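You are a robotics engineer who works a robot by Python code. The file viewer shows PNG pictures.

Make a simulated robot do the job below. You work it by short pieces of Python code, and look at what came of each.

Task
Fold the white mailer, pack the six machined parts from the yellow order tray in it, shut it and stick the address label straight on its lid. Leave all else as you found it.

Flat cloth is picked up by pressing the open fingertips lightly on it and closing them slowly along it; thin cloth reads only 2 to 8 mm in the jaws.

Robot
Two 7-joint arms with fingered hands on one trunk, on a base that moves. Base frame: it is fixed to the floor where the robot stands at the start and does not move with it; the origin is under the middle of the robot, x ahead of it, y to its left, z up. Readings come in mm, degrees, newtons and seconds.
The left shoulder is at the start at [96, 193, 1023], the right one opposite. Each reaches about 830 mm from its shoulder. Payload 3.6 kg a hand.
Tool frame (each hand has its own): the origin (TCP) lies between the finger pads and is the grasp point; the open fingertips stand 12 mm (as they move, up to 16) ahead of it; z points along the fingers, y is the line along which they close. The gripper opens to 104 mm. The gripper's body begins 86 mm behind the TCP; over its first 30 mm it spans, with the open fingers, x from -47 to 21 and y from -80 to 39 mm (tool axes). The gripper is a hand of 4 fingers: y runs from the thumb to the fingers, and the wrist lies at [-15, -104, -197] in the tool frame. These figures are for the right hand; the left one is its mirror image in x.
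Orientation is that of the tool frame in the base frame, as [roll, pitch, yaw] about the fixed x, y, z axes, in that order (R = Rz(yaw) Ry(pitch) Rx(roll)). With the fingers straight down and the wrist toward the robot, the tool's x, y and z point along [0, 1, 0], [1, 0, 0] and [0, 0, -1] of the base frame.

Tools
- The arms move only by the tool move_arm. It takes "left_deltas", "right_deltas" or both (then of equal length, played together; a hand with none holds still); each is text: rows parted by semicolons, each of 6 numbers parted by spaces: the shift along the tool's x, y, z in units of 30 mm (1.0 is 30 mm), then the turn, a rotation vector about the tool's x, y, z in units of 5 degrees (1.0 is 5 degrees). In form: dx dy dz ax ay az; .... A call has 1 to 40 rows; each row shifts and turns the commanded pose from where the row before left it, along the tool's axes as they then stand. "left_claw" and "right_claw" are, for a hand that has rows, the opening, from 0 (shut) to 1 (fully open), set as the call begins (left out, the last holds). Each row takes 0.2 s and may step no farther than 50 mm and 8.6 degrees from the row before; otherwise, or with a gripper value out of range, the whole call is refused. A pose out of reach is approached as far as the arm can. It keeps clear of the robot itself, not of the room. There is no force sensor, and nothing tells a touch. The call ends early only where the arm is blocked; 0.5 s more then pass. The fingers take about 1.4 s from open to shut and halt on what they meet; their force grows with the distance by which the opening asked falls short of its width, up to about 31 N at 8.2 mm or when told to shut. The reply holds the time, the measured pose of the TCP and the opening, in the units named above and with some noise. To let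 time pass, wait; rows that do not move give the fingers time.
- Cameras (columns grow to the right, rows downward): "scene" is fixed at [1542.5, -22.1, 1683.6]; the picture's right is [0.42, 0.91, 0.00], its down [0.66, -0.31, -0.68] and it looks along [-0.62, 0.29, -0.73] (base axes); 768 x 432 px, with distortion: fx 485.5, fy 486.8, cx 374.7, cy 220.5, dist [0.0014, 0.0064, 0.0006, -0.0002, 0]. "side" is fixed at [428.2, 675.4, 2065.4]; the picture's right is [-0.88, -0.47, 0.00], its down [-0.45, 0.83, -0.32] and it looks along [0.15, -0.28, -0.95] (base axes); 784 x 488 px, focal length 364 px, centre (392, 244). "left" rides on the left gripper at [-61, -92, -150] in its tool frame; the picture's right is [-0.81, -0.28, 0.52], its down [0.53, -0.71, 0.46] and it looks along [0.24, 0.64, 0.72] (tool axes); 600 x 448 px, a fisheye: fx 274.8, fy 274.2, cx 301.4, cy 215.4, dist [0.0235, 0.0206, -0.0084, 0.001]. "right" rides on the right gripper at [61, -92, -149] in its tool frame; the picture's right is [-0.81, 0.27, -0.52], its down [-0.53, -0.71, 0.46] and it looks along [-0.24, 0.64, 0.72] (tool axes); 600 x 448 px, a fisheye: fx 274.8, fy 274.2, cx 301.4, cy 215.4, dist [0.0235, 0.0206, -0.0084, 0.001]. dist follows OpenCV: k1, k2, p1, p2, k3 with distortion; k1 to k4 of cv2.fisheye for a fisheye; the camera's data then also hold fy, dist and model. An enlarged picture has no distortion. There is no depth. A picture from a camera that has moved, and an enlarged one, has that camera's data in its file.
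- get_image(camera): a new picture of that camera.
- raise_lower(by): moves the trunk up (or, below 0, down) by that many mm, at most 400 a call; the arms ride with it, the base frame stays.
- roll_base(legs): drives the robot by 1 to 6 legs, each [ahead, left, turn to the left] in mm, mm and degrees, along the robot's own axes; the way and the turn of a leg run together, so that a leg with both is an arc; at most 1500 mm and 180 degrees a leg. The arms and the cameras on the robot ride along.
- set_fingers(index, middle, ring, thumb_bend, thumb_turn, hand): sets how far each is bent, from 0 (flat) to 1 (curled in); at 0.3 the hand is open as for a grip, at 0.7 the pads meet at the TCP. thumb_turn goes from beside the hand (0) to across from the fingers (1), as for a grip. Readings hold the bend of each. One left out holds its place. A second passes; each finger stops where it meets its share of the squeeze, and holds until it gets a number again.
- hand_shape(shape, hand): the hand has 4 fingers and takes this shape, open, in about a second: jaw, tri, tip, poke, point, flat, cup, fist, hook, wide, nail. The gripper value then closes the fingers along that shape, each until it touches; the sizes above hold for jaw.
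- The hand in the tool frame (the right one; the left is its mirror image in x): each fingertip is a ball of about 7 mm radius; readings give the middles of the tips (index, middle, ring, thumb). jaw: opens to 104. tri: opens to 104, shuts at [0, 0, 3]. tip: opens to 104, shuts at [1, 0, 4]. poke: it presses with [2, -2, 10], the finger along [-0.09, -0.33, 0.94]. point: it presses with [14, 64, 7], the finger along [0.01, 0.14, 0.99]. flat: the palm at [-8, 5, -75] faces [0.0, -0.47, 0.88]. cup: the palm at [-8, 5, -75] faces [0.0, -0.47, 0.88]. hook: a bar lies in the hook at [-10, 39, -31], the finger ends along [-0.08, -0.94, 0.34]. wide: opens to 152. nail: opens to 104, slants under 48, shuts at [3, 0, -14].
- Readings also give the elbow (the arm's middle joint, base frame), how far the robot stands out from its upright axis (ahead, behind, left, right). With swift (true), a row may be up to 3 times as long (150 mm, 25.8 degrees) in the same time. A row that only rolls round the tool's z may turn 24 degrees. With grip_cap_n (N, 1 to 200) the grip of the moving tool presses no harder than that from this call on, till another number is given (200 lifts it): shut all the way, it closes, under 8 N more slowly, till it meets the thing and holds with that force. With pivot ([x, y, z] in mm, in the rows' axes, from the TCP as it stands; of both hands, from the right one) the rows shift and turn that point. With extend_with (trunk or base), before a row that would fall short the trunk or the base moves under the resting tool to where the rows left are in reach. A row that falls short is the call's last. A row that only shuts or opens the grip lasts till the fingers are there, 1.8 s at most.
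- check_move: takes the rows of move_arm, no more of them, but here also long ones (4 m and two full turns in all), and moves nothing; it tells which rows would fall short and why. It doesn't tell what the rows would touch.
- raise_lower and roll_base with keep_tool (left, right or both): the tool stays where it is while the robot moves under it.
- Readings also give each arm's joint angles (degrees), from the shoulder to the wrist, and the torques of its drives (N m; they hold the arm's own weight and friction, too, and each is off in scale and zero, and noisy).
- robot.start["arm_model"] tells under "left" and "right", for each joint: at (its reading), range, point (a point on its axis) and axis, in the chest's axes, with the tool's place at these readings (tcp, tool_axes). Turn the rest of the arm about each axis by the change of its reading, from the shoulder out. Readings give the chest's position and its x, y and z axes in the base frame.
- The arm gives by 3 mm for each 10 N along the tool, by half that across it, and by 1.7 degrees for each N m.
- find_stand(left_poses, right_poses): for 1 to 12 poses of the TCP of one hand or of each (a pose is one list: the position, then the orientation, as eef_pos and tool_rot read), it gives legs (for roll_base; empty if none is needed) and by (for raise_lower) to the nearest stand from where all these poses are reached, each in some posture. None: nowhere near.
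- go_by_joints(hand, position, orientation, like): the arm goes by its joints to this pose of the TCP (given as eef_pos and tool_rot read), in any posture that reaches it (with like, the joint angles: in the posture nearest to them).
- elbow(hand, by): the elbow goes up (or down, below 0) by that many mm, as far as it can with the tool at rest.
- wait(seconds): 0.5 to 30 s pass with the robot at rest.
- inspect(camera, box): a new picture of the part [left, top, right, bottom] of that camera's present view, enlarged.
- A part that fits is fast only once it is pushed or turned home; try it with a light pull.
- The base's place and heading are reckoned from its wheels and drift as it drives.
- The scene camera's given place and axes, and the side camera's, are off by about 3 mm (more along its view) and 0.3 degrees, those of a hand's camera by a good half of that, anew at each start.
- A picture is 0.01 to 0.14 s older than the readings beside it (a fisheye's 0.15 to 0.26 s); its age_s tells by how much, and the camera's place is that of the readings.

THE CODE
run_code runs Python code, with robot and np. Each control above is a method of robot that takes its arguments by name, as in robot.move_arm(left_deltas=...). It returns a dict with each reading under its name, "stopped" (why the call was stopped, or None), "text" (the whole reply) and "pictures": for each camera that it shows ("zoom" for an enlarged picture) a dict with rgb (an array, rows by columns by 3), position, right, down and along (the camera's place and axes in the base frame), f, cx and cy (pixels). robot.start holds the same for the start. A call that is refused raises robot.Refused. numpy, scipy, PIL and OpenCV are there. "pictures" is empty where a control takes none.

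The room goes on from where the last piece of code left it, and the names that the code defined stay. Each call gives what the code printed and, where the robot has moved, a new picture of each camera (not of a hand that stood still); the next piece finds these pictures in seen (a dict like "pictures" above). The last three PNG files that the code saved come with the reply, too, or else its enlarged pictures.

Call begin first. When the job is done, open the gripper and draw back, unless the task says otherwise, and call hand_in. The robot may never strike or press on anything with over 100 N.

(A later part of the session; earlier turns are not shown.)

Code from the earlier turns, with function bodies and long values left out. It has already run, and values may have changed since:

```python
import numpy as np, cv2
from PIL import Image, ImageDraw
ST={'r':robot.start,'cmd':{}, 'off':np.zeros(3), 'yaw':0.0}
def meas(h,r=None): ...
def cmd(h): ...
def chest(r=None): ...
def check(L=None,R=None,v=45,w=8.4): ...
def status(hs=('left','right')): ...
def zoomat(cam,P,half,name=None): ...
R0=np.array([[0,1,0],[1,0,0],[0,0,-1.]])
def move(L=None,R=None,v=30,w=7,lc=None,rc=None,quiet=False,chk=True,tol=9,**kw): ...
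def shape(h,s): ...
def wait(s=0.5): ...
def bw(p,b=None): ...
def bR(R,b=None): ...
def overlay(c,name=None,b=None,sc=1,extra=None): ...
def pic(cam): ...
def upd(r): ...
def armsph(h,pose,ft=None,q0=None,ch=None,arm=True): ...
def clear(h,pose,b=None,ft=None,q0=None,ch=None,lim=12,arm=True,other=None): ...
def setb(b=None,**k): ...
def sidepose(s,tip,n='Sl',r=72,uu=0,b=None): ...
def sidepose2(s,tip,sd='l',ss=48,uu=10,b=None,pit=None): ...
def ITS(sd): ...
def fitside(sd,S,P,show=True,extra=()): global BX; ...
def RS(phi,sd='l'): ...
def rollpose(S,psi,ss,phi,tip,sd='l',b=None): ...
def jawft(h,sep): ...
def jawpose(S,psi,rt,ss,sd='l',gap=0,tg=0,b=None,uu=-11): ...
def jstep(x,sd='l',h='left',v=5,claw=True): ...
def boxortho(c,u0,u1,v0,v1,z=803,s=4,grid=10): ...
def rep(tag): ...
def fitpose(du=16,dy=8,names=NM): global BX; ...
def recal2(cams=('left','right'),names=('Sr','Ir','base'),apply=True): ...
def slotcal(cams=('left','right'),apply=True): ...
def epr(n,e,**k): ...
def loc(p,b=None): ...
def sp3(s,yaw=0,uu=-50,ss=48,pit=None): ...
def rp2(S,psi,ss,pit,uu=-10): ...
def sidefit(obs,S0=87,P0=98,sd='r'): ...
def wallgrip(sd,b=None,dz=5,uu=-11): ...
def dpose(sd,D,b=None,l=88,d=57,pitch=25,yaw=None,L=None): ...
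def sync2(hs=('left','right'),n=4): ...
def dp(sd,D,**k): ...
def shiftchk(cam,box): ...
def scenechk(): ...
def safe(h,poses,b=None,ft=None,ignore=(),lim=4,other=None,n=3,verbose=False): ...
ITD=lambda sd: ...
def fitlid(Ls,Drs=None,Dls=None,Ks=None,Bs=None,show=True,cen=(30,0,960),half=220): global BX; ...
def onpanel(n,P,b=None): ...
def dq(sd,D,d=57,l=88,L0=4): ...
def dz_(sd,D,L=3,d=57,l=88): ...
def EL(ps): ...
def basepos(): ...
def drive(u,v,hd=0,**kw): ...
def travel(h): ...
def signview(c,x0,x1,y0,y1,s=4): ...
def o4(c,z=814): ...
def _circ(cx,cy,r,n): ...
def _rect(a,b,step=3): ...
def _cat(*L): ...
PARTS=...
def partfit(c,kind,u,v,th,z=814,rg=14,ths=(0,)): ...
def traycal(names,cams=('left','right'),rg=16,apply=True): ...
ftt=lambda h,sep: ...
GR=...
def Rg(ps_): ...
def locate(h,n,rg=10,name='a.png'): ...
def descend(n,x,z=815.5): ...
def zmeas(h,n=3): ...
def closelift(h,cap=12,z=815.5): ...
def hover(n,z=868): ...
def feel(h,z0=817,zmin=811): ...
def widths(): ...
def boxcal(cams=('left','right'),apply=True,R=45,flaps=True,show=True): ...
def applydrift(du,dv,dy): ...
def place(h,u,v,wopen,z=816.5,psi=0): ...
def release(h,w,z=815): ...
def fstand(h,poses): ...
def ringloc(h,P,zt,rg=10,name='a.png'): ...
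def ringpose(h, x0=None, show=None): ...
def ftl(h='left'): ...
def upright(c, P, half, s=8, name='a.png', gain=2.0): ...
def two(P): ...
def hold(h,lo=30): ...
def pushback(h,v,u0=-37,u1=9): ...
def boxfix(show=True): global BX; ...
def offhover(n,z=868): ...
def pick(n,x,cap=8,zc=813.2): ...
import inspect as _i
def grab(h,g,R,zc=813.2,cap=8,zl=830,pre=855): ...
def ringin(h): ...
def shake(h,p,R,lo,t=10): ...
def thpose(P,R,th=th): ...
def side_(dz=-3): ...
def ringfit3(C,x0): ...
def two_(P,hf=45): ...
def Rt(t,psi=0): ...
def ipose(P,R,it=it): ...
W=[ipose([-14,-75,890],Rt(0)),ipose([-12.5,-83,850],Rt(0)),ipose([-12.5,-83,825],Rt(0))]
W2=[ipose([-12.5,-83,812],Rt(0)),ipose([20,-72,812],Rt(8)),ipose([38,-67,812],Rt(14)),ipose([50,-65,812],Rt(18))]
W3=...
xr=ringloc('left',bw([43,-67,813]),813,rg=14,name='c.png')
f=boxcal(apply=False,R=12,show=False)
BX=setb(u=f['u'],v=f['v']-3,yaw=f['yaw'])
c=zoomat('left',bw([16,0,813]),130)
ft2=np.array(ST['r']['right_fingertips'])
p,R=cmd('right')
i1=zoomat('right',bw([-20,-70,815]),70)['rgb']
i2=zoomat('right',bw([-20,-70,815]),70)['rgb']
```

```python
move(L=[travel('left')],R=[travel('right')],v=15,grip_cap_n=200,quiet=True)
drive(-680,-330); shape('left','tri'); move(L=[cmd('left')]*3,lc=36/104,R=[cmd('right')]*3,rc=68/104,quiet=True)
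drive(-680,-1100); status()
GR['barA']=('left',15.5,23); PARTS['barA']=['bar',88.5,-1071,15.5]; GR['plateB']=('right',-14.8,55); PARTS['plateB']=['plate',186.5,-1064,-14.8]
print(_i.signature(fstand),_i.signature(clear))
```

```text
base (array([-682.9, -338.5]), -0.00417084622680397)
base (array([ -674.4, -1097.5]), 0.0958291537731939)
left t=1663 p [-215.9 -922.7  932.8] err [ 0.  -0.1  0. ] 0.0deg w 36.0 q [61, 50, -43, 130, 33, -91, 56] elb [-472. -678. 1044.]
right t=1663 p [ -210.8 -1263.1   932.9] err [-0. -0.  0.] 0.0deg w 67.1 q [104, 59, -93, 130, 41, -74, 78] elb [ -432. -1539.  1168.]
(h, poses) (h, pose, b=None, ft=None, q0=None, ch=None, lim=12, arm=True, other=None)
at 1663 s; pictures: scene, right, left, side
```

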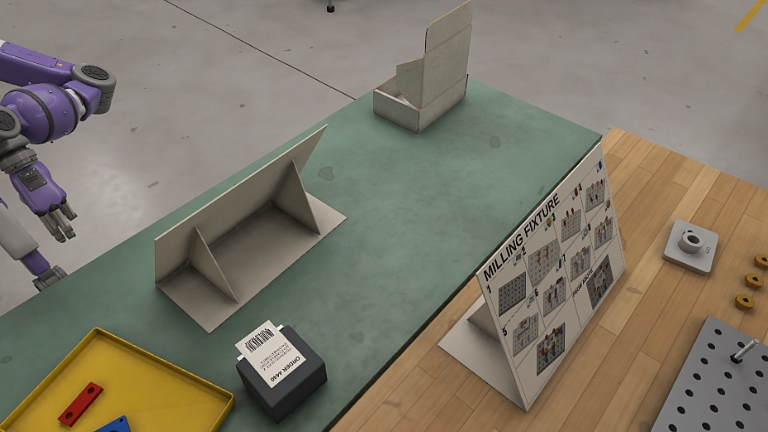

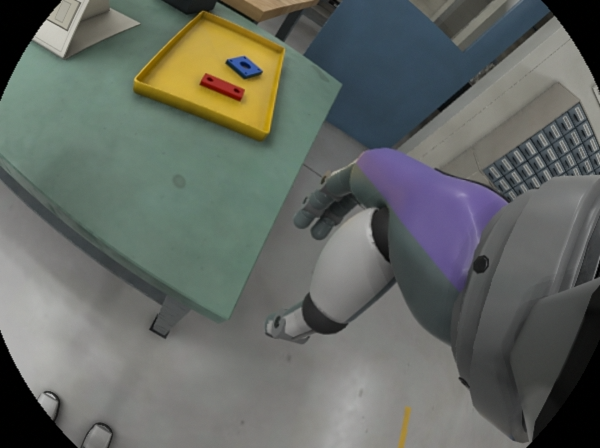

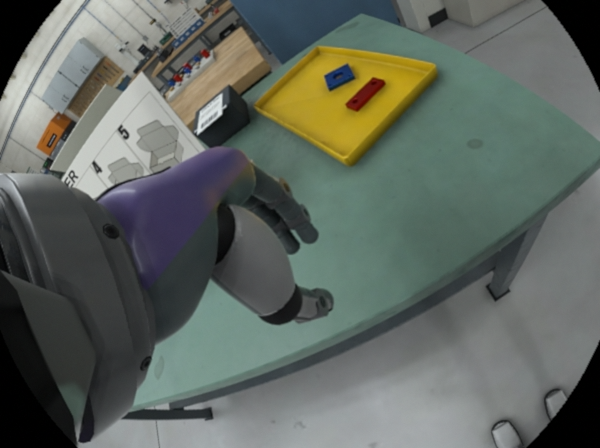

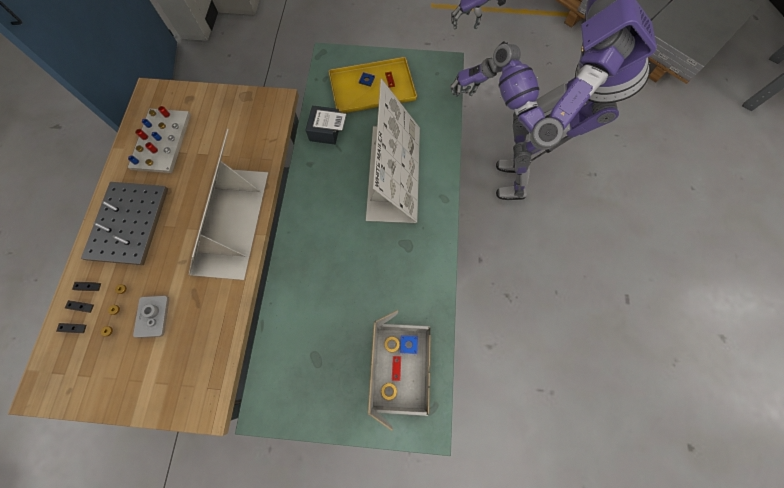

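```python
traycal(['barA','plateB'],rg=34,apply=False)
move(L=[(np.array([-225,-990,935.]),R0)],v=15,quiet=True)
```

```text
left barA [3.  5.5] 2.4; left plateB [2.5 3. ] 2.6; right barA [3. 7.] 2.7; right plateB [1.5 5.5] 3.2; 
median [2.8 5.5]
at 1664 s; pictures: scene, left, side, 2733_zoom.png, 2735_zoom.png
```

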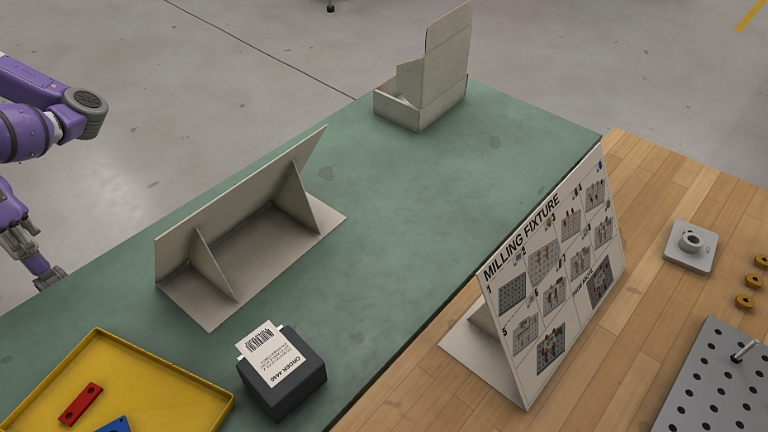

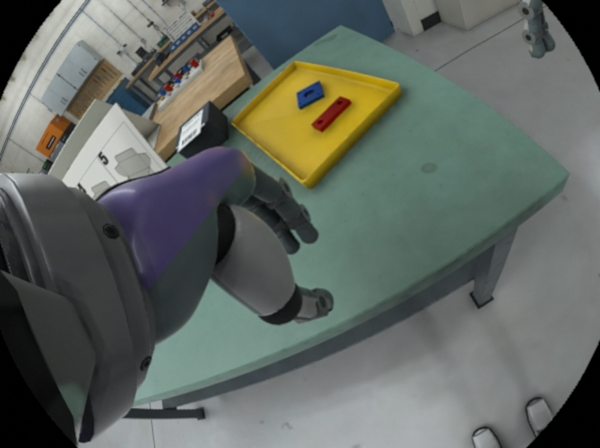

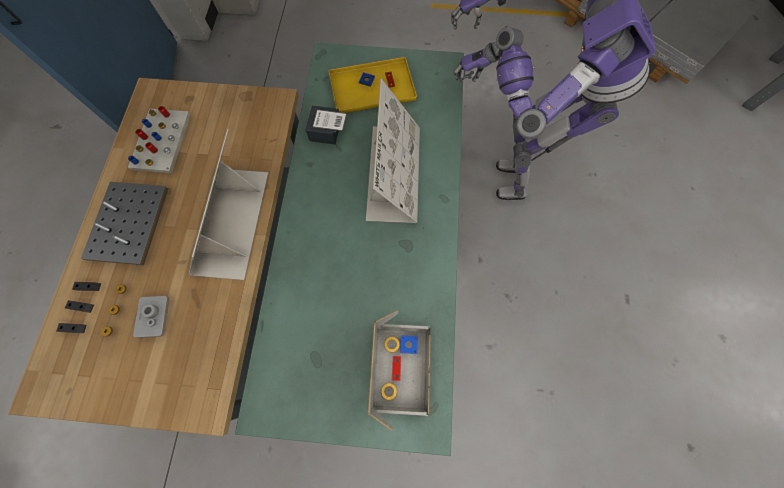

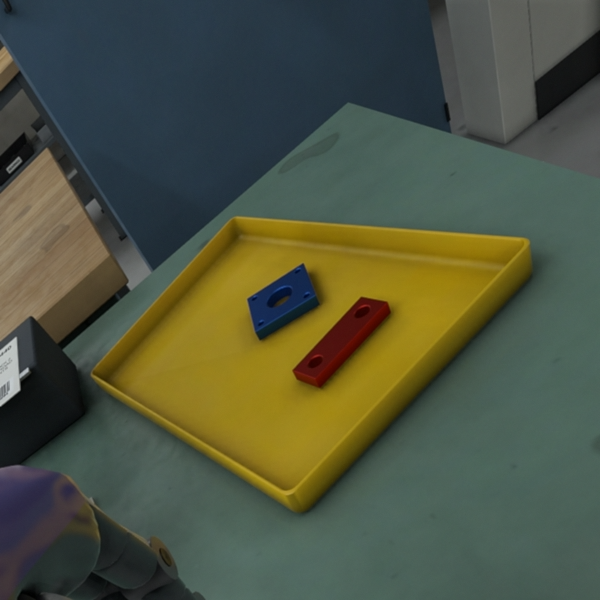

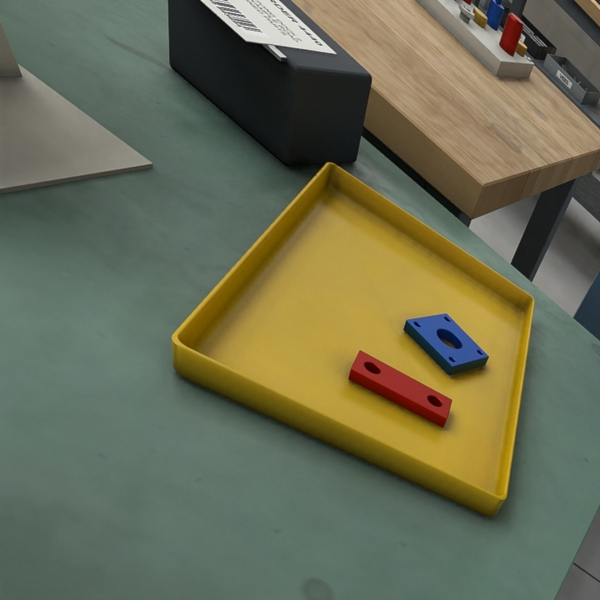

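```python
drive(-502,-1100); upd(robot.raise_lower(by=-85,keep_tool='both')); sync2(); status(); print(chest()[0])
for n in ('barA','plateB'):
    h,ps_,w=GR[n]; k,u,v,th=PARTS[n]; o='left' if h=='right' else 'right'
    for z in (880,815): print(n,z,clear(h,(np.array([u,v,z],float),Rg(ps_)),lim=40,other=armsph(o,meas(o))))
print(check(R=[(np.array([186.5,-1064,900]),Rg(-14.8)),(np.array([186.5,-1064,813]),Rg(-14.8))]))
```

```text
base (array([ -497.4, -1100.3]), 0.29582915377319674)
left t=1671 p [ -49.  -993.3  934.3] err [ 0. -0. -0.] 0.0deg w 36.0 q [82, 34, -44, 136, 38, -115, 63] elb [-204. -744.  969.]
right t=1671 p [  -33.5 -1265.1   932.3] err [ 0. -0. -0.] 0.0deg w 67.1 q [118, 62, -84, 135, 55, -83, 75] elb [ -248. -1553.  1114.]
[ -439.6 -1098.3  1131.6]
barA 880 ({}, array([  89.9,   14.3,  -56.7,   95.5,   21.5, -103.6,   68. ]), 0.008176530978155015)
barA 815 ({'index-table': 18, 'indextip-table': 3, 'middle-table': 16, 'middletip-table': 3, 'thumb-table': 23, 'thumbtip-table': 4}, array([ 83.9,  14.9, -59.6,  92.4,  16.8, -95.9,  69.6]), 0.008493718577221466)
plateB 880 ({}, array([115.5,   1.4, -88.3,  55.2,  48.9, -75.8,  74.1]), 0.031232870349087054)
plateB 815 ({'index-table': 19, 'indextip-table': 3, 'middle-table': 16, 'middletip-table': 3, 'thumb-table': 24, 'thumbtip-table': 4}, array([109.5,  -0.4, -90.6,  50.5,  45. , -69.7,  75.8]), 0.03510342855009741)
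every row is in reach
right fingertips at the last pose, as now bent (base frame): [[1099.0, -277.0, 811.0], [1103.0, -294.0, 811.0], [1059.0, -320.0, 870.0], [1020.0, -302.0, 812.0]]
at 1671 s; pictures: scene, right, left, side
```

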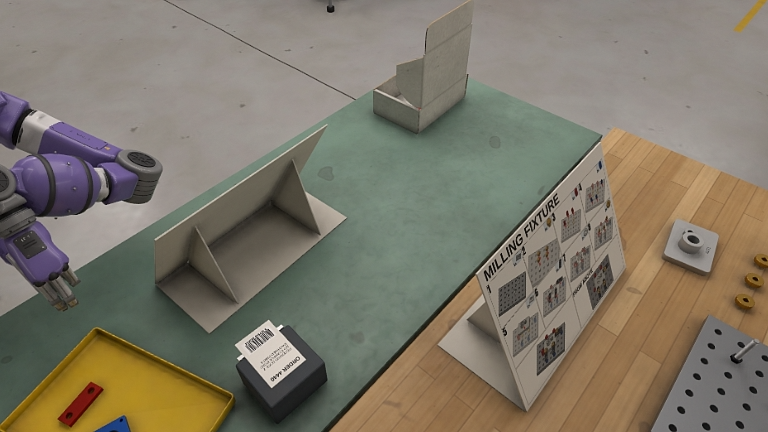

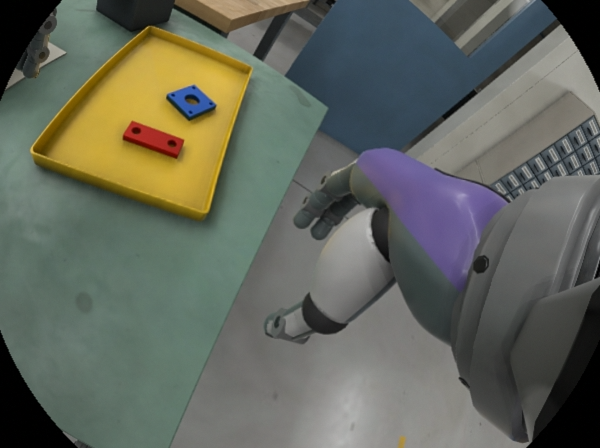

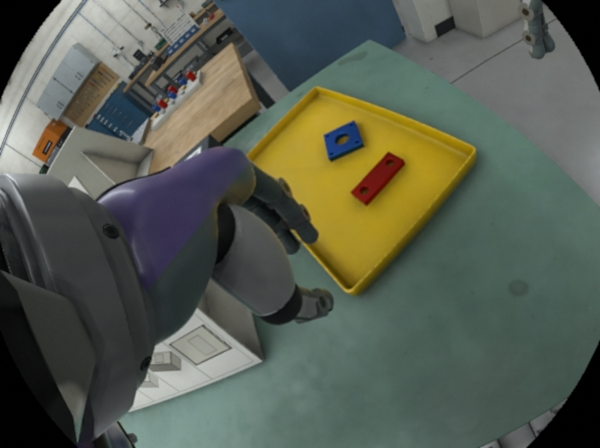

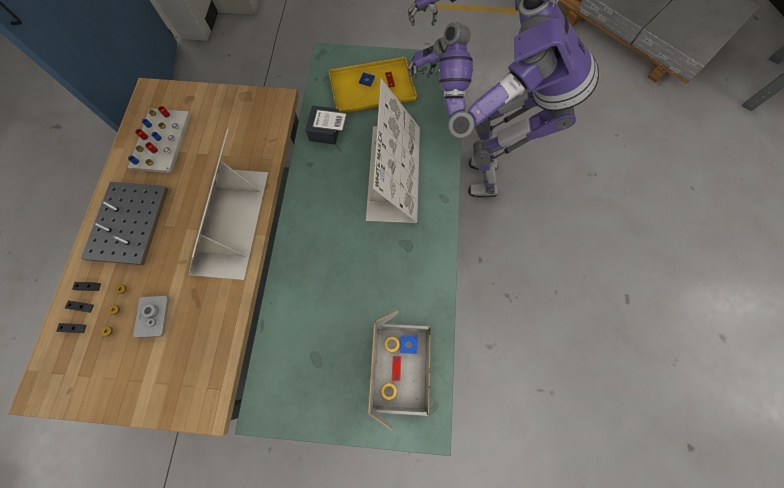

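```python
move(L=[(np.array([-45,-985,900.]),Rg(0))],v=12,quiet=True)
xP=offhover('plateB'); status()
```

```text
right t=1676 p [  200.6 -1100.1   869.8] err [ 0.5 -1.5  1.8] 0.2deg w 67.1 q [115, 6, -88, 56, 49, -74, 71] elb [ -111. -1292.  1081.]
plateB seen at [  185.  -1064.5   -13.8] d [-1.5 -0.5] score 3.4
left t=1676 p [ -44.8 -984.6  901.5] err [0.2 0.4 1.5] 0.3deg w 36.0 q [81, 40, -50, 135, 37, -108, 65] elb [-219. -719.  968.]
right t=1676 p [  200.6 -1100.1   869.8] err [ 0.5 -1.5  1.8] 0.2deg w 67.1 q [115, 6, -88, 56, 49, -74, 71] elb [ -111. -1292.  1081.]
at 1676 s; pictures: scene, right, left, side, a.png
```

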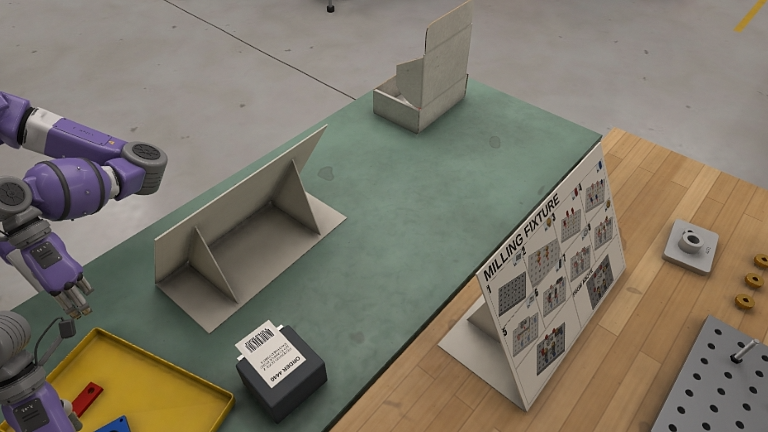

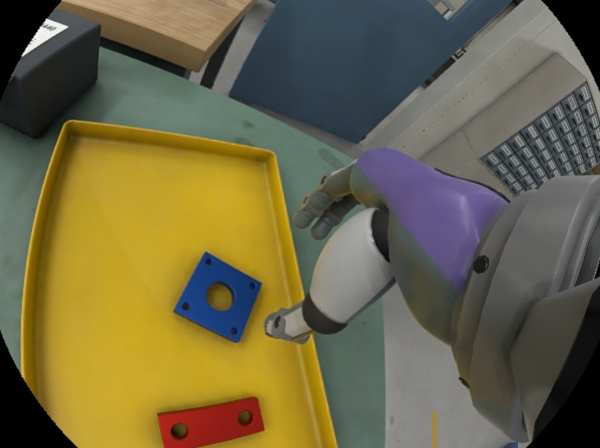

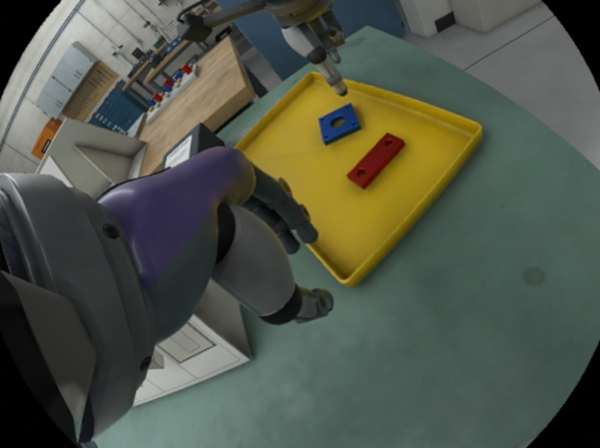

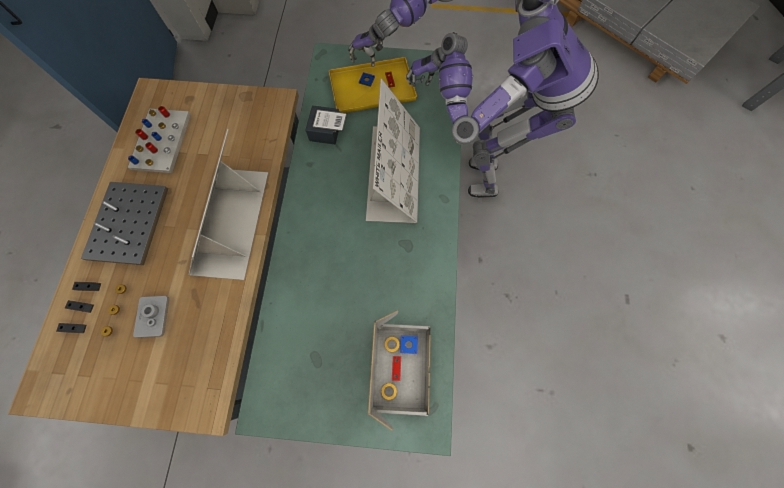

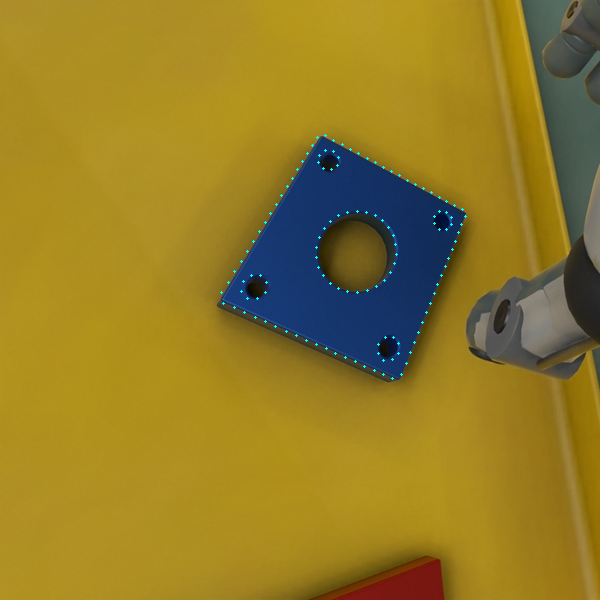

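```python
R=Rg(xP[2]); g=xP[:2]+1.0*R[:2,1]
grab('right',g,R,zc=812.5,cap=9,zl=836); hold('right',40)
shake('right',np.r_[g,836.],R,40,t=10)
```

```text
pre [ -1.2  -0.7 818.9] dtq [ 0.2  0.2 -0.3  0.1 -0.   0.1  0. ] down [ -0.3  -1.3 815.3] [  9.8  41.    3.7  -9.5  41.    4.6   0.6 -41.8   3. ] dtq [-2.  -0.4 -0.6 -0.7  0.4 -0.2 -0.1]
closed 50.3 [  8.1  29.9   4.3  -8.   31.4   4.6  -0.2 -36.6   2.7]
right w 50.1 [  8.1  29.9   4.3  -8.   31.4   4.6  -0.2 -36.6   2.7]
right w 49.2 [  9.3  29.8   3.8  -8.7  30.3   4.4  -2.2 -36.2   2.8]
right w 49.6 [  9.3  29.8   3.8  -8.6  30.7   3.3   0.9 -36.3   3.2]
at 1698 s; pictures: scene, right, side, a.png
```

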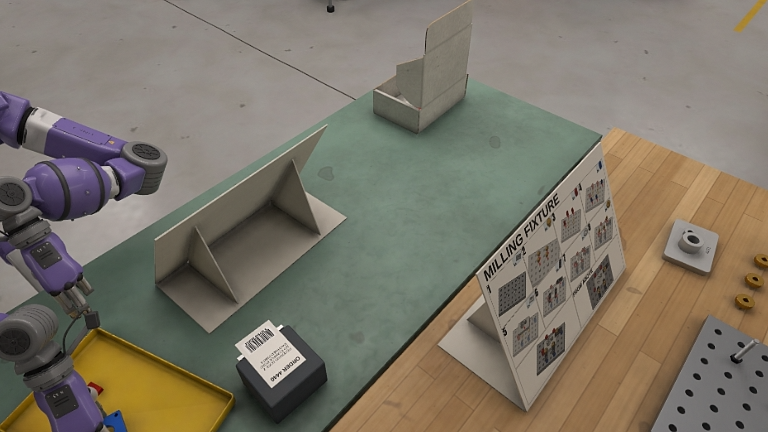

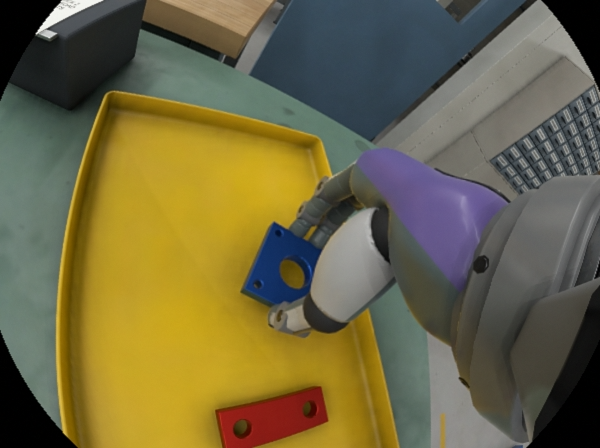

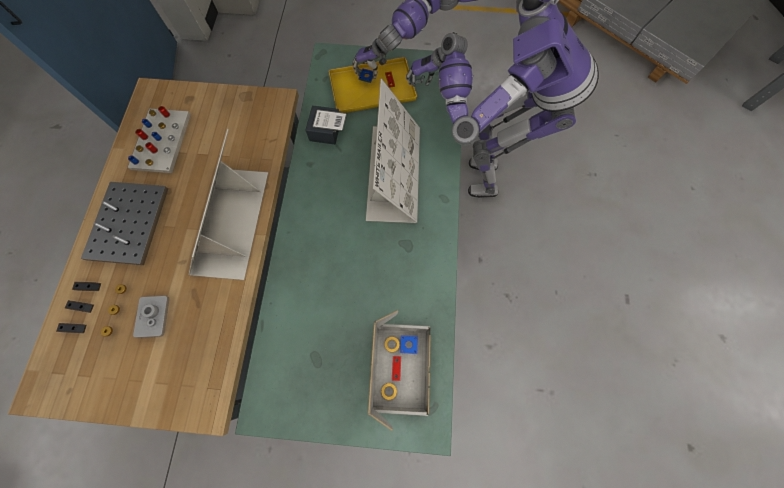

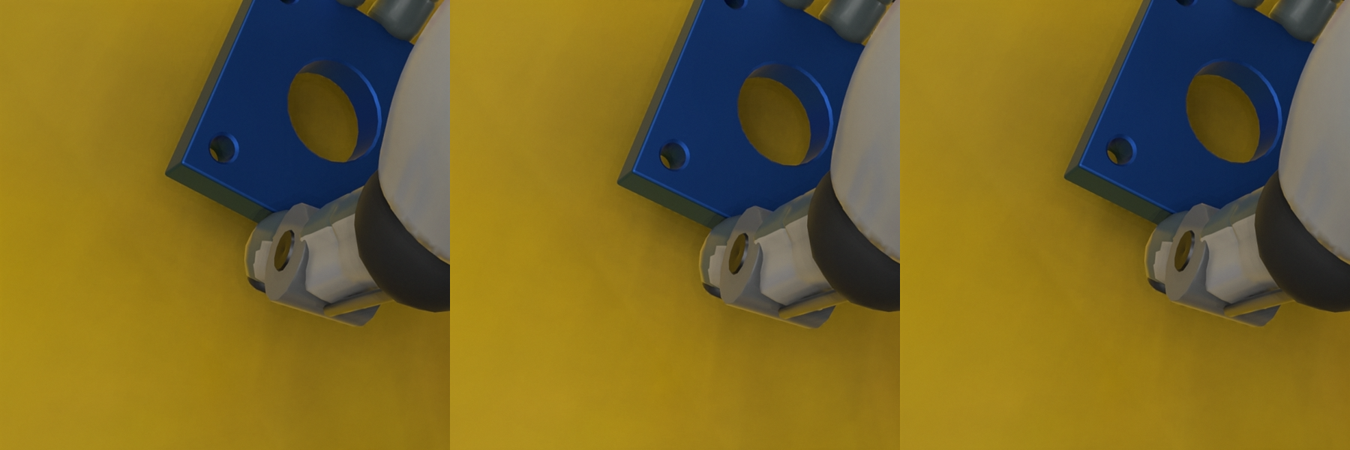

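```python
move(R=safe('right',[(np.array([170,-1080,865.]),R),(np.array([60,-1190,868.]),Rg(0)),(np.array([-50,-1212,868.]),Rg(5))],lim=10,other=armsph('left',meas('left'))),v=12,w=2,quiet=True); hold('right',40)
xA=offhover('barA',z=872); status()
```

```text
right w 49.3 [  9.3  29.8   3.8  -9.2  31.    4.3   0.9 -36.3   3.2]
left t=1707 p [  103.4 -1036.7   871.8] err [ 1.8 -0.5 -0.2] 0.5deg w 36.0 q [90, 19, -56, 95, 24, -99, 66] elb [-159. -821.  979.]
barA seen at [   85.5 -1075.5    18.5] d [-3.  -4.5] score 2.4
left t=1707 p [  103.4 -1036.7   871.8] err [ 1.8 -0.5 -0.2] 0.5deg w 36.0 q [90, 19, -56, 95, 24, -99, 66] elb [-159. -821.  979.]
right t=1707 p [  -51.2 -1212.    869.1] err [-1.2  0.   1.1] 0.3deg w 49.5 q [111, 52, -90, 136, 43, -82, 82] elb [ -214. -1523.  1079.]
at 1707 s; pictures: scene, right, left, side, a.png
```

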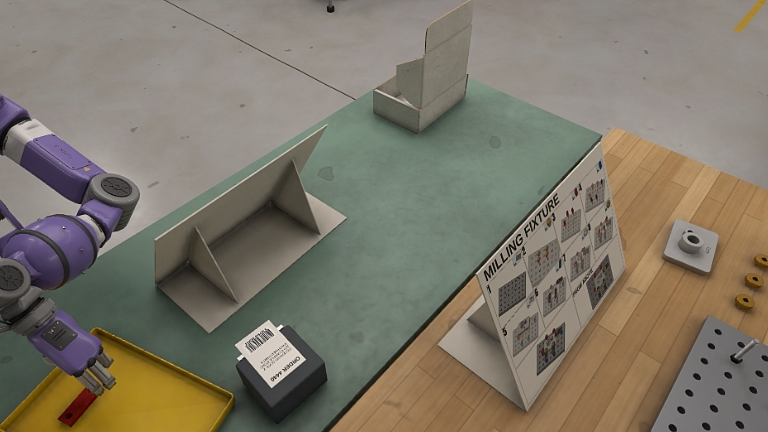

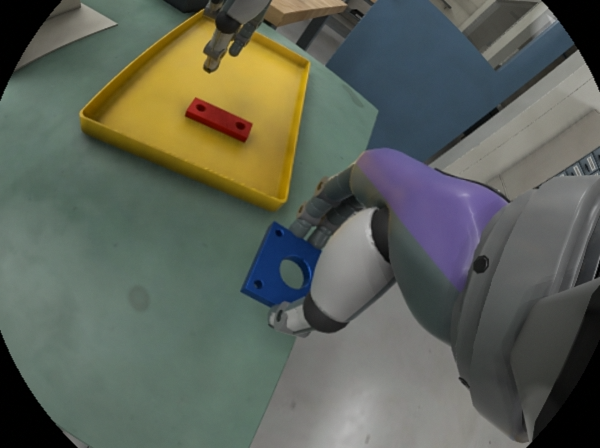

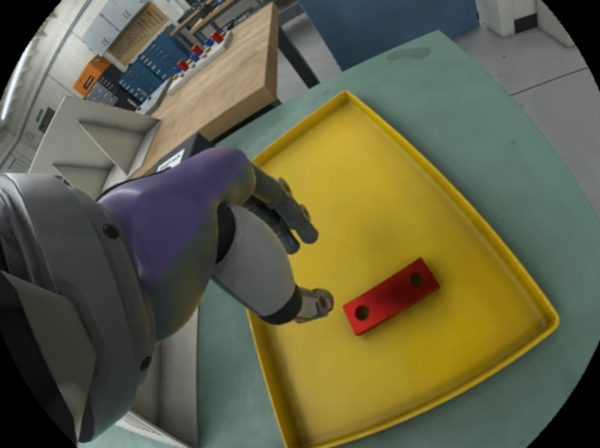

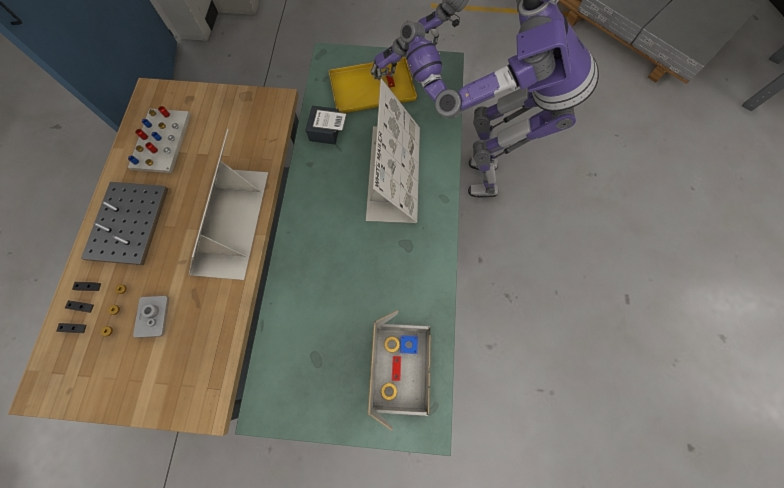

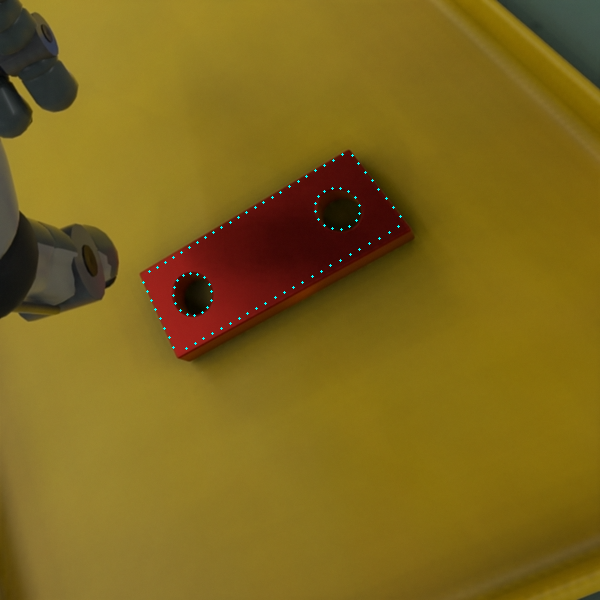

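```python
R=Rg(xA[2]); g=xA[:2].copy()
grab('left',g,R,zc=812.5,cap=9,zl=836); hold('left',15)
h='left'; p=np.r_[g,836.]; ims=[ringpose(h)[0]['rgb']]
move(L=[(p+[0,0,30],R),(p,R)]*3+[(p+[-15,0,3],R),(p+[12,0,3],R)]*2+[(p+[0,25,3],R),(p+[0,-3,3],R)]*2+[(p,R)],v=35,quiet=True); hold(h,15); ims.append(ringpose(h)[0]['rgb'])
wait(15); hold(h,15); ims.append(ringpose(h)[0]['rgb']); Image.fromarray(np.hstack(ims)).resize((1350,450)).save('a.png'); hold('right',40)
```

```text
pre [  0.9  -0.2 816.8] dtq [-0.2 -0.3 -0.3  0.4  0.3 -0.1 -0. ] down [  0.7  -0.5 816. ] [ -8.1  25.2   3.4   8.8  25.8   3.6   0.4 -26.4   2.5] dtq [-1.9  0.9 -1.1 -1.1  0.2 -0.2 -0.1]
closed 22.5 [ -8.9  17.2   4.4   8.7  16.    4.   -1.  -20.8   2.7]
left w 22.3 [ -8.9  17.2   4.4   8.   17.9   4.    1.1 -20.4   2.7]
left w 22.4 [ -8.9  17.2   4.4   8.   17.9   4.    1.1 -20.4   2.7]
left w 23.0 [ -7.6  16.    3.8   8.7  17.    3.6   1.1 -20.4   2.7]
right w 49.5 [  9.3  29.8   3.8  -9.5  30.2   3.9   0.9 -36.3   3.2]
at 1735 s; pictures: scene, left, side, a.png
```

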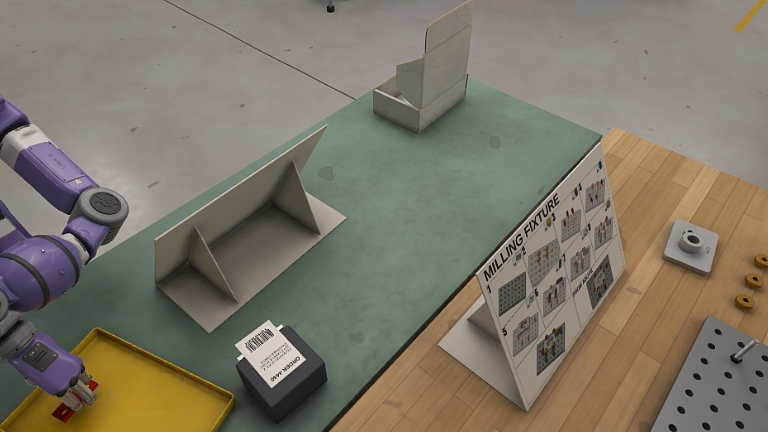

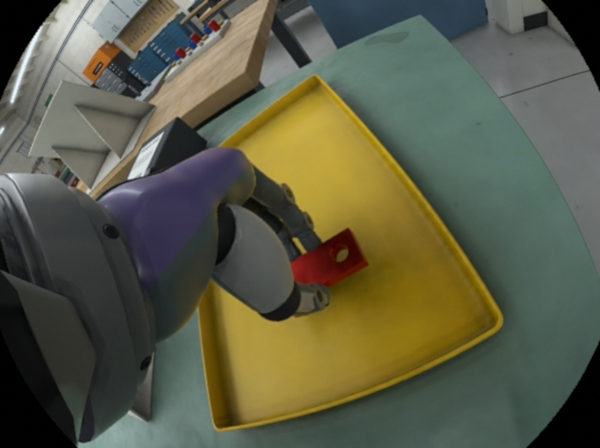

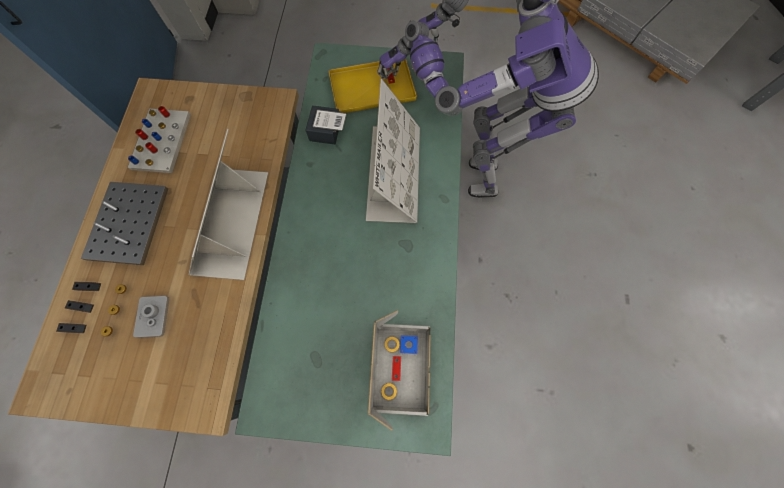

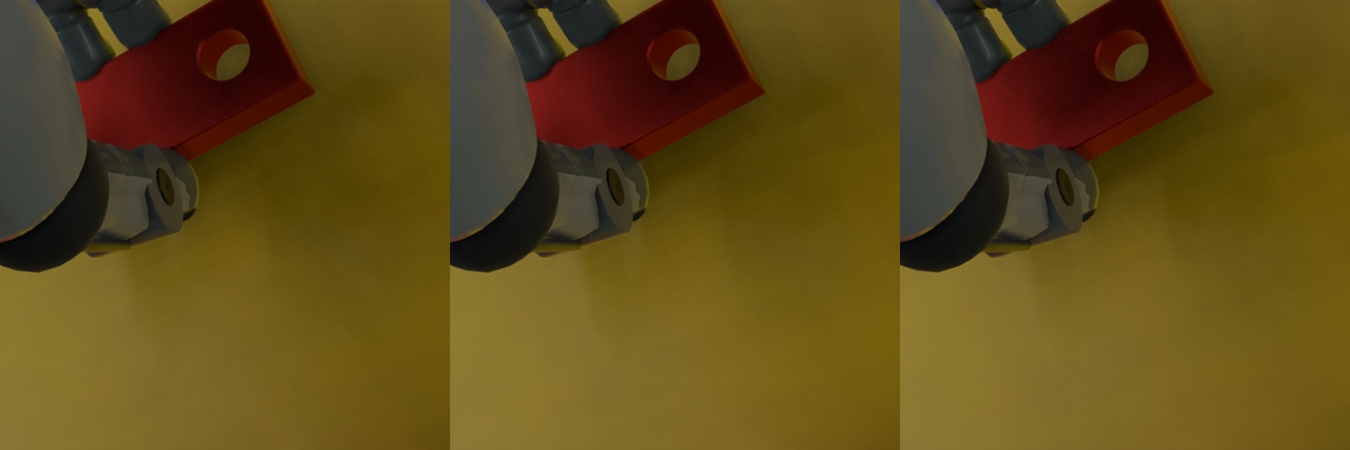

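```python
move(L=safe('left',[(p+[0,0,35],R),(np.array([-20,-990,890.]),R0)],lim=10,other=armsph('right',meas('right'))),v=12,w=2,quiet=True)
move(R=[(np.array([-25,-1212,880.]),R0)],v=6,w=2,quiet=True); wait(0.5)
Image.fromarray(np.hstack([zoomat('left',[290,-800,870],110)['rgb'],zoomat('right',[290,-800,870],110)['rgb']])).save('a.png')
upd(robot.raise_lower(by=85,keep_tool='both')); sync2(); hold('left',15); hold('right',40)
drive(-630,-1100); drive(-630,-260); hold('left',15); hold('right',40)
move(L=[(np.r_[cmd('left')[0][:2],935.]+[0,60,0],R0)],R=[(np.array([-155,-380,935.]),R0)],v=10,quiet=True)
drive(-630,50); hold('left',15); hold('right',40); status()
f=boxcal(apply=False,show=False); overlay(pic('left'),'b.png',b=f,sc=1.4); overlay(pic('right'),'c.png',b=f,sc=1.4)
```

```text
left w 22.4 [ -7.6  16.    3.8   8.7  17.    3.6   1.  -22.    3.6]
right w 49.9 [  8.   30.1   4.   -9.5  30.2   3.9   1.2 -35.9   2.8]
base (array([ -636.9, -1101.3]), 0.0958291537731939)
base (array([-635.2, -256.4]), 0.29582915377319674)
left w 20.0 [ -8.4  16.8   3.6   8.7  16.1   4.8   1.2 -21.    2.8]
right w 49.9 [  9.3  30.7   4.1  -8.2  30.1   3.9   0.6 -36.2   3.6]
base (array([-625.9,   54.3]), -0.3041708462268047)
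left w 20.5 [ -8.9  16.7   4.4   8.7  16.1   4.8   1.2 -21.    2.8]
right w 49.6 [  9.3  30.7   4.1  -7.7  30.9   3.9   0.7 -36.4   2.5]
left t=1762 p [-145.3  218.2  935.5] err [0. 0. 0.] 0.0deg w 20.5 q [70, 51, -51, 126, 36, -88, 59] elb [-395.  473. 1064.]
right t=1762 p [-152.1  -77.4  935.5] err [0. 0. 0.] 0.0deg w 49.6 q [105, 50, -94, 127, 41, -78, 83] elb [-348. -364. 1165.]
drift [42.  28.5  0.1] score 17.7
at 1762 s; pictures: scene, right, left, side, a.png, b.png, c.png
```

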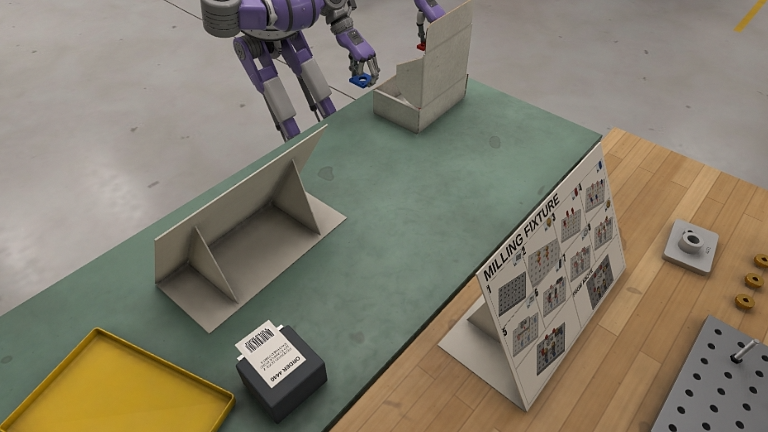

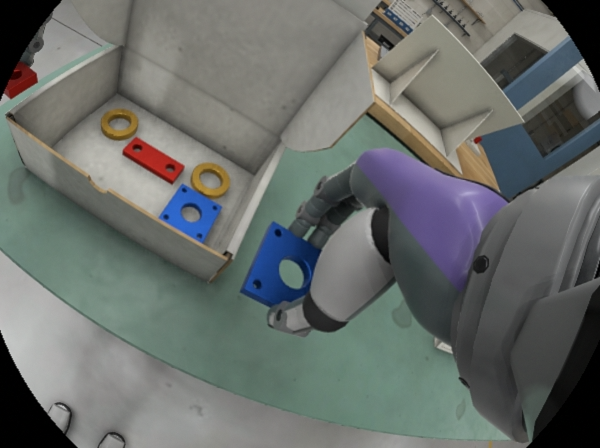

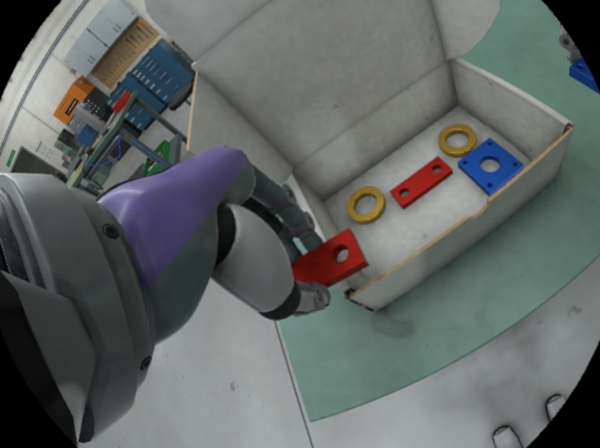

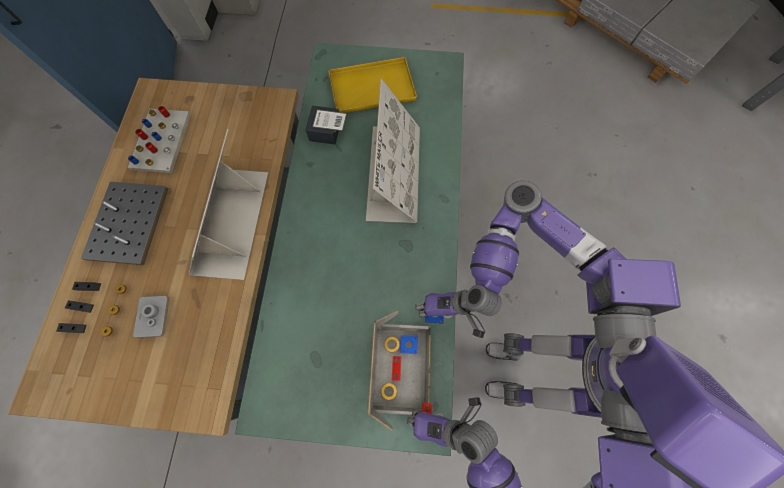

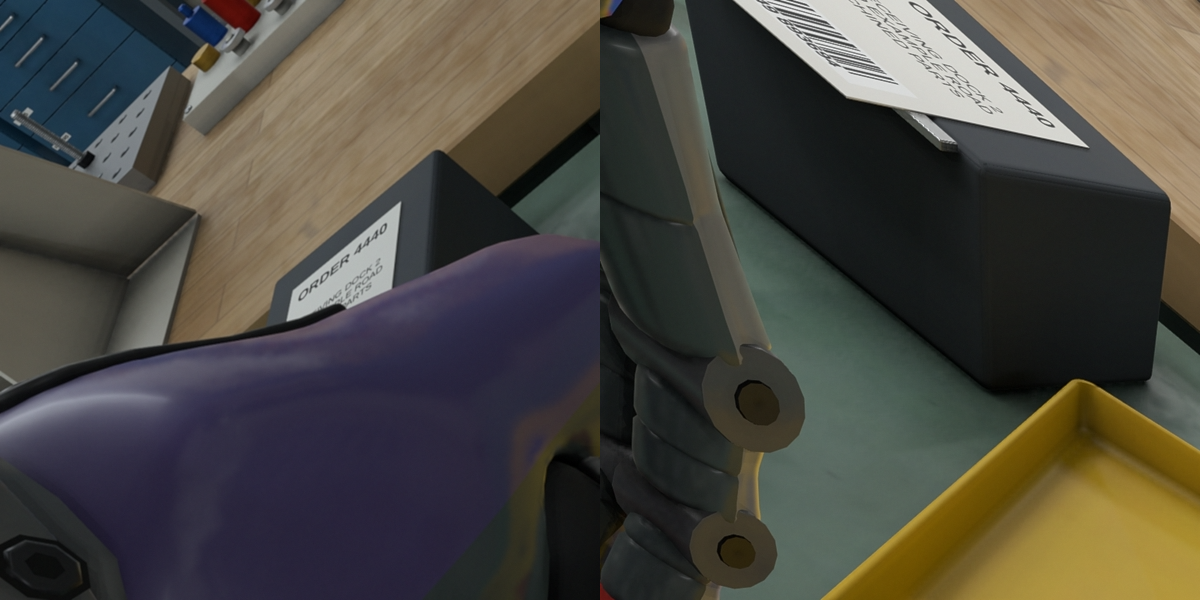

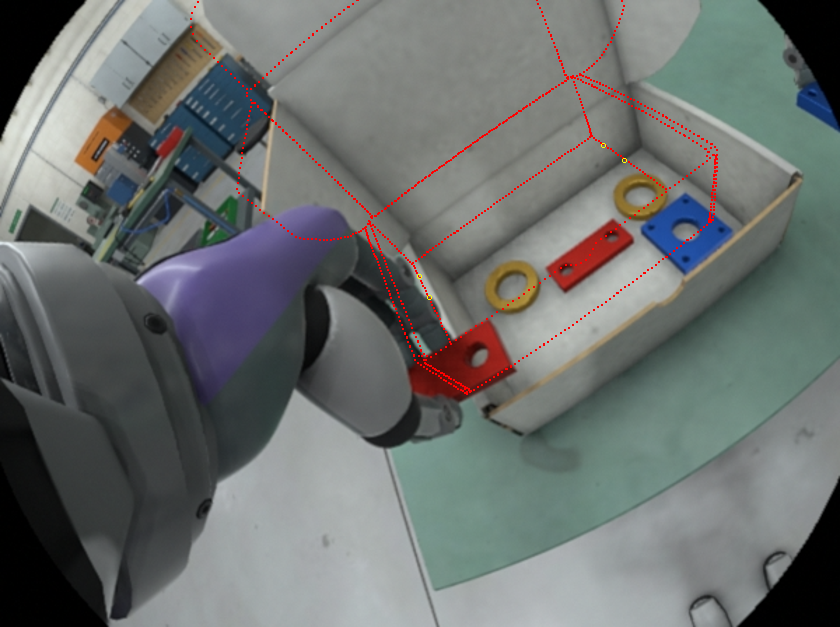

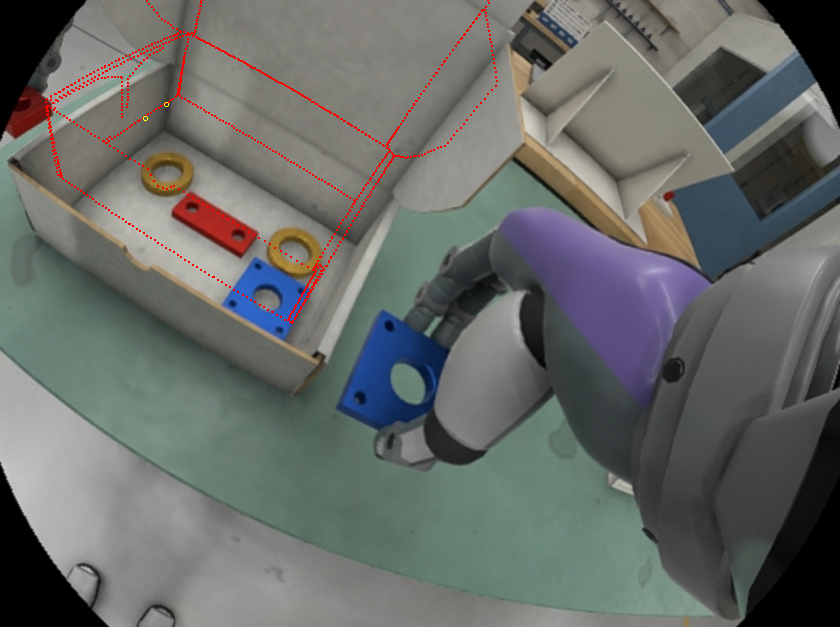

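```python
f=boxcal(apply=False,R=16)
```

```text
drift [-11.    0.5   0.2] score 13.0
at 1762 s; pictures: a.png, b.png
```

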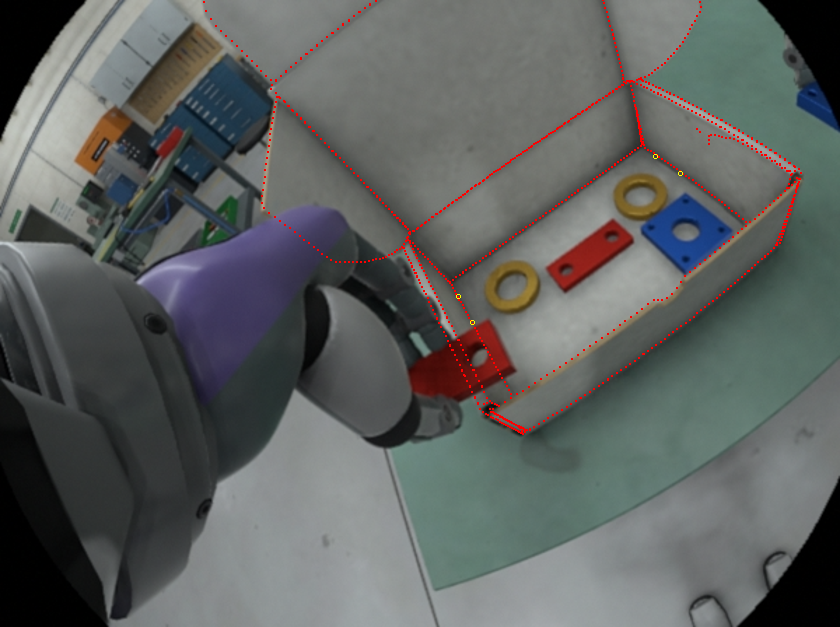

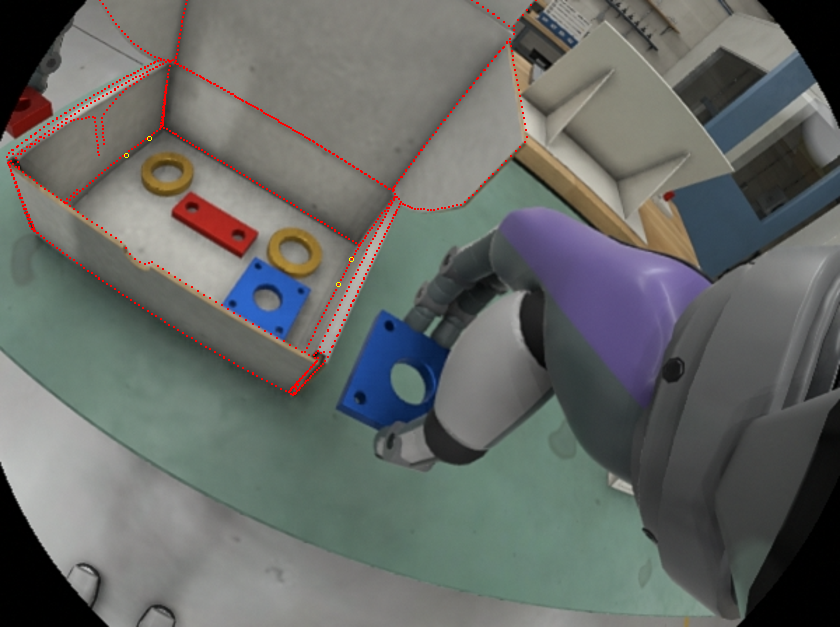

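```python
applydrift(-11,-2,0.2); sync2(n=2); print(basepos())
move(R=[(np.array([-150,-170,935.]),R0)],v=10,quiet=True); hold('right',40)
place('left',-34,2,25,z=816.5); i1=zoomat('left',bw([-30,0,815]),80)['rgb']
p,R=cmd('left'); move(L=[(p,R)]*4,lc=33/104,quiet=True); wait(0.8); i2=zoomat('left',bw([-30,0,815]),80)['rgb']
move(L=safe('left',[(bw([-32,2,845]),R),(bw([-25,2,900]),R),(bw([-28,10,935]),R),(bw([-90,110,945]),R),(bw([-110,235,945]),R)],lim=3),v=14,quiet=True)
Image.fromarray(np.hstack([i1,i2])).save('a.png'); Image.fromarray(zoomat('side',bw([0,0,830]),170)['rgb']).save('b.png')
```

```text
(array([-615. ,   58.3]), -0.5041708462268049)
right w 49.7 [  9.3  30.7   4.1  -7.7  30.9   3.9   0.7 -36.4   2.5]
20.5
left t=1773 p [-85.3  89.6 817.1] err [ 0.7 -0.2  0.6] 0.3deg w 22.6 q [69, 24, -66, 99, 16, -82, 66] elb [-338.  350.  998.]
held 22.6
at 1782 s; pictures: scene, right, left, side, a.png, b.png
```

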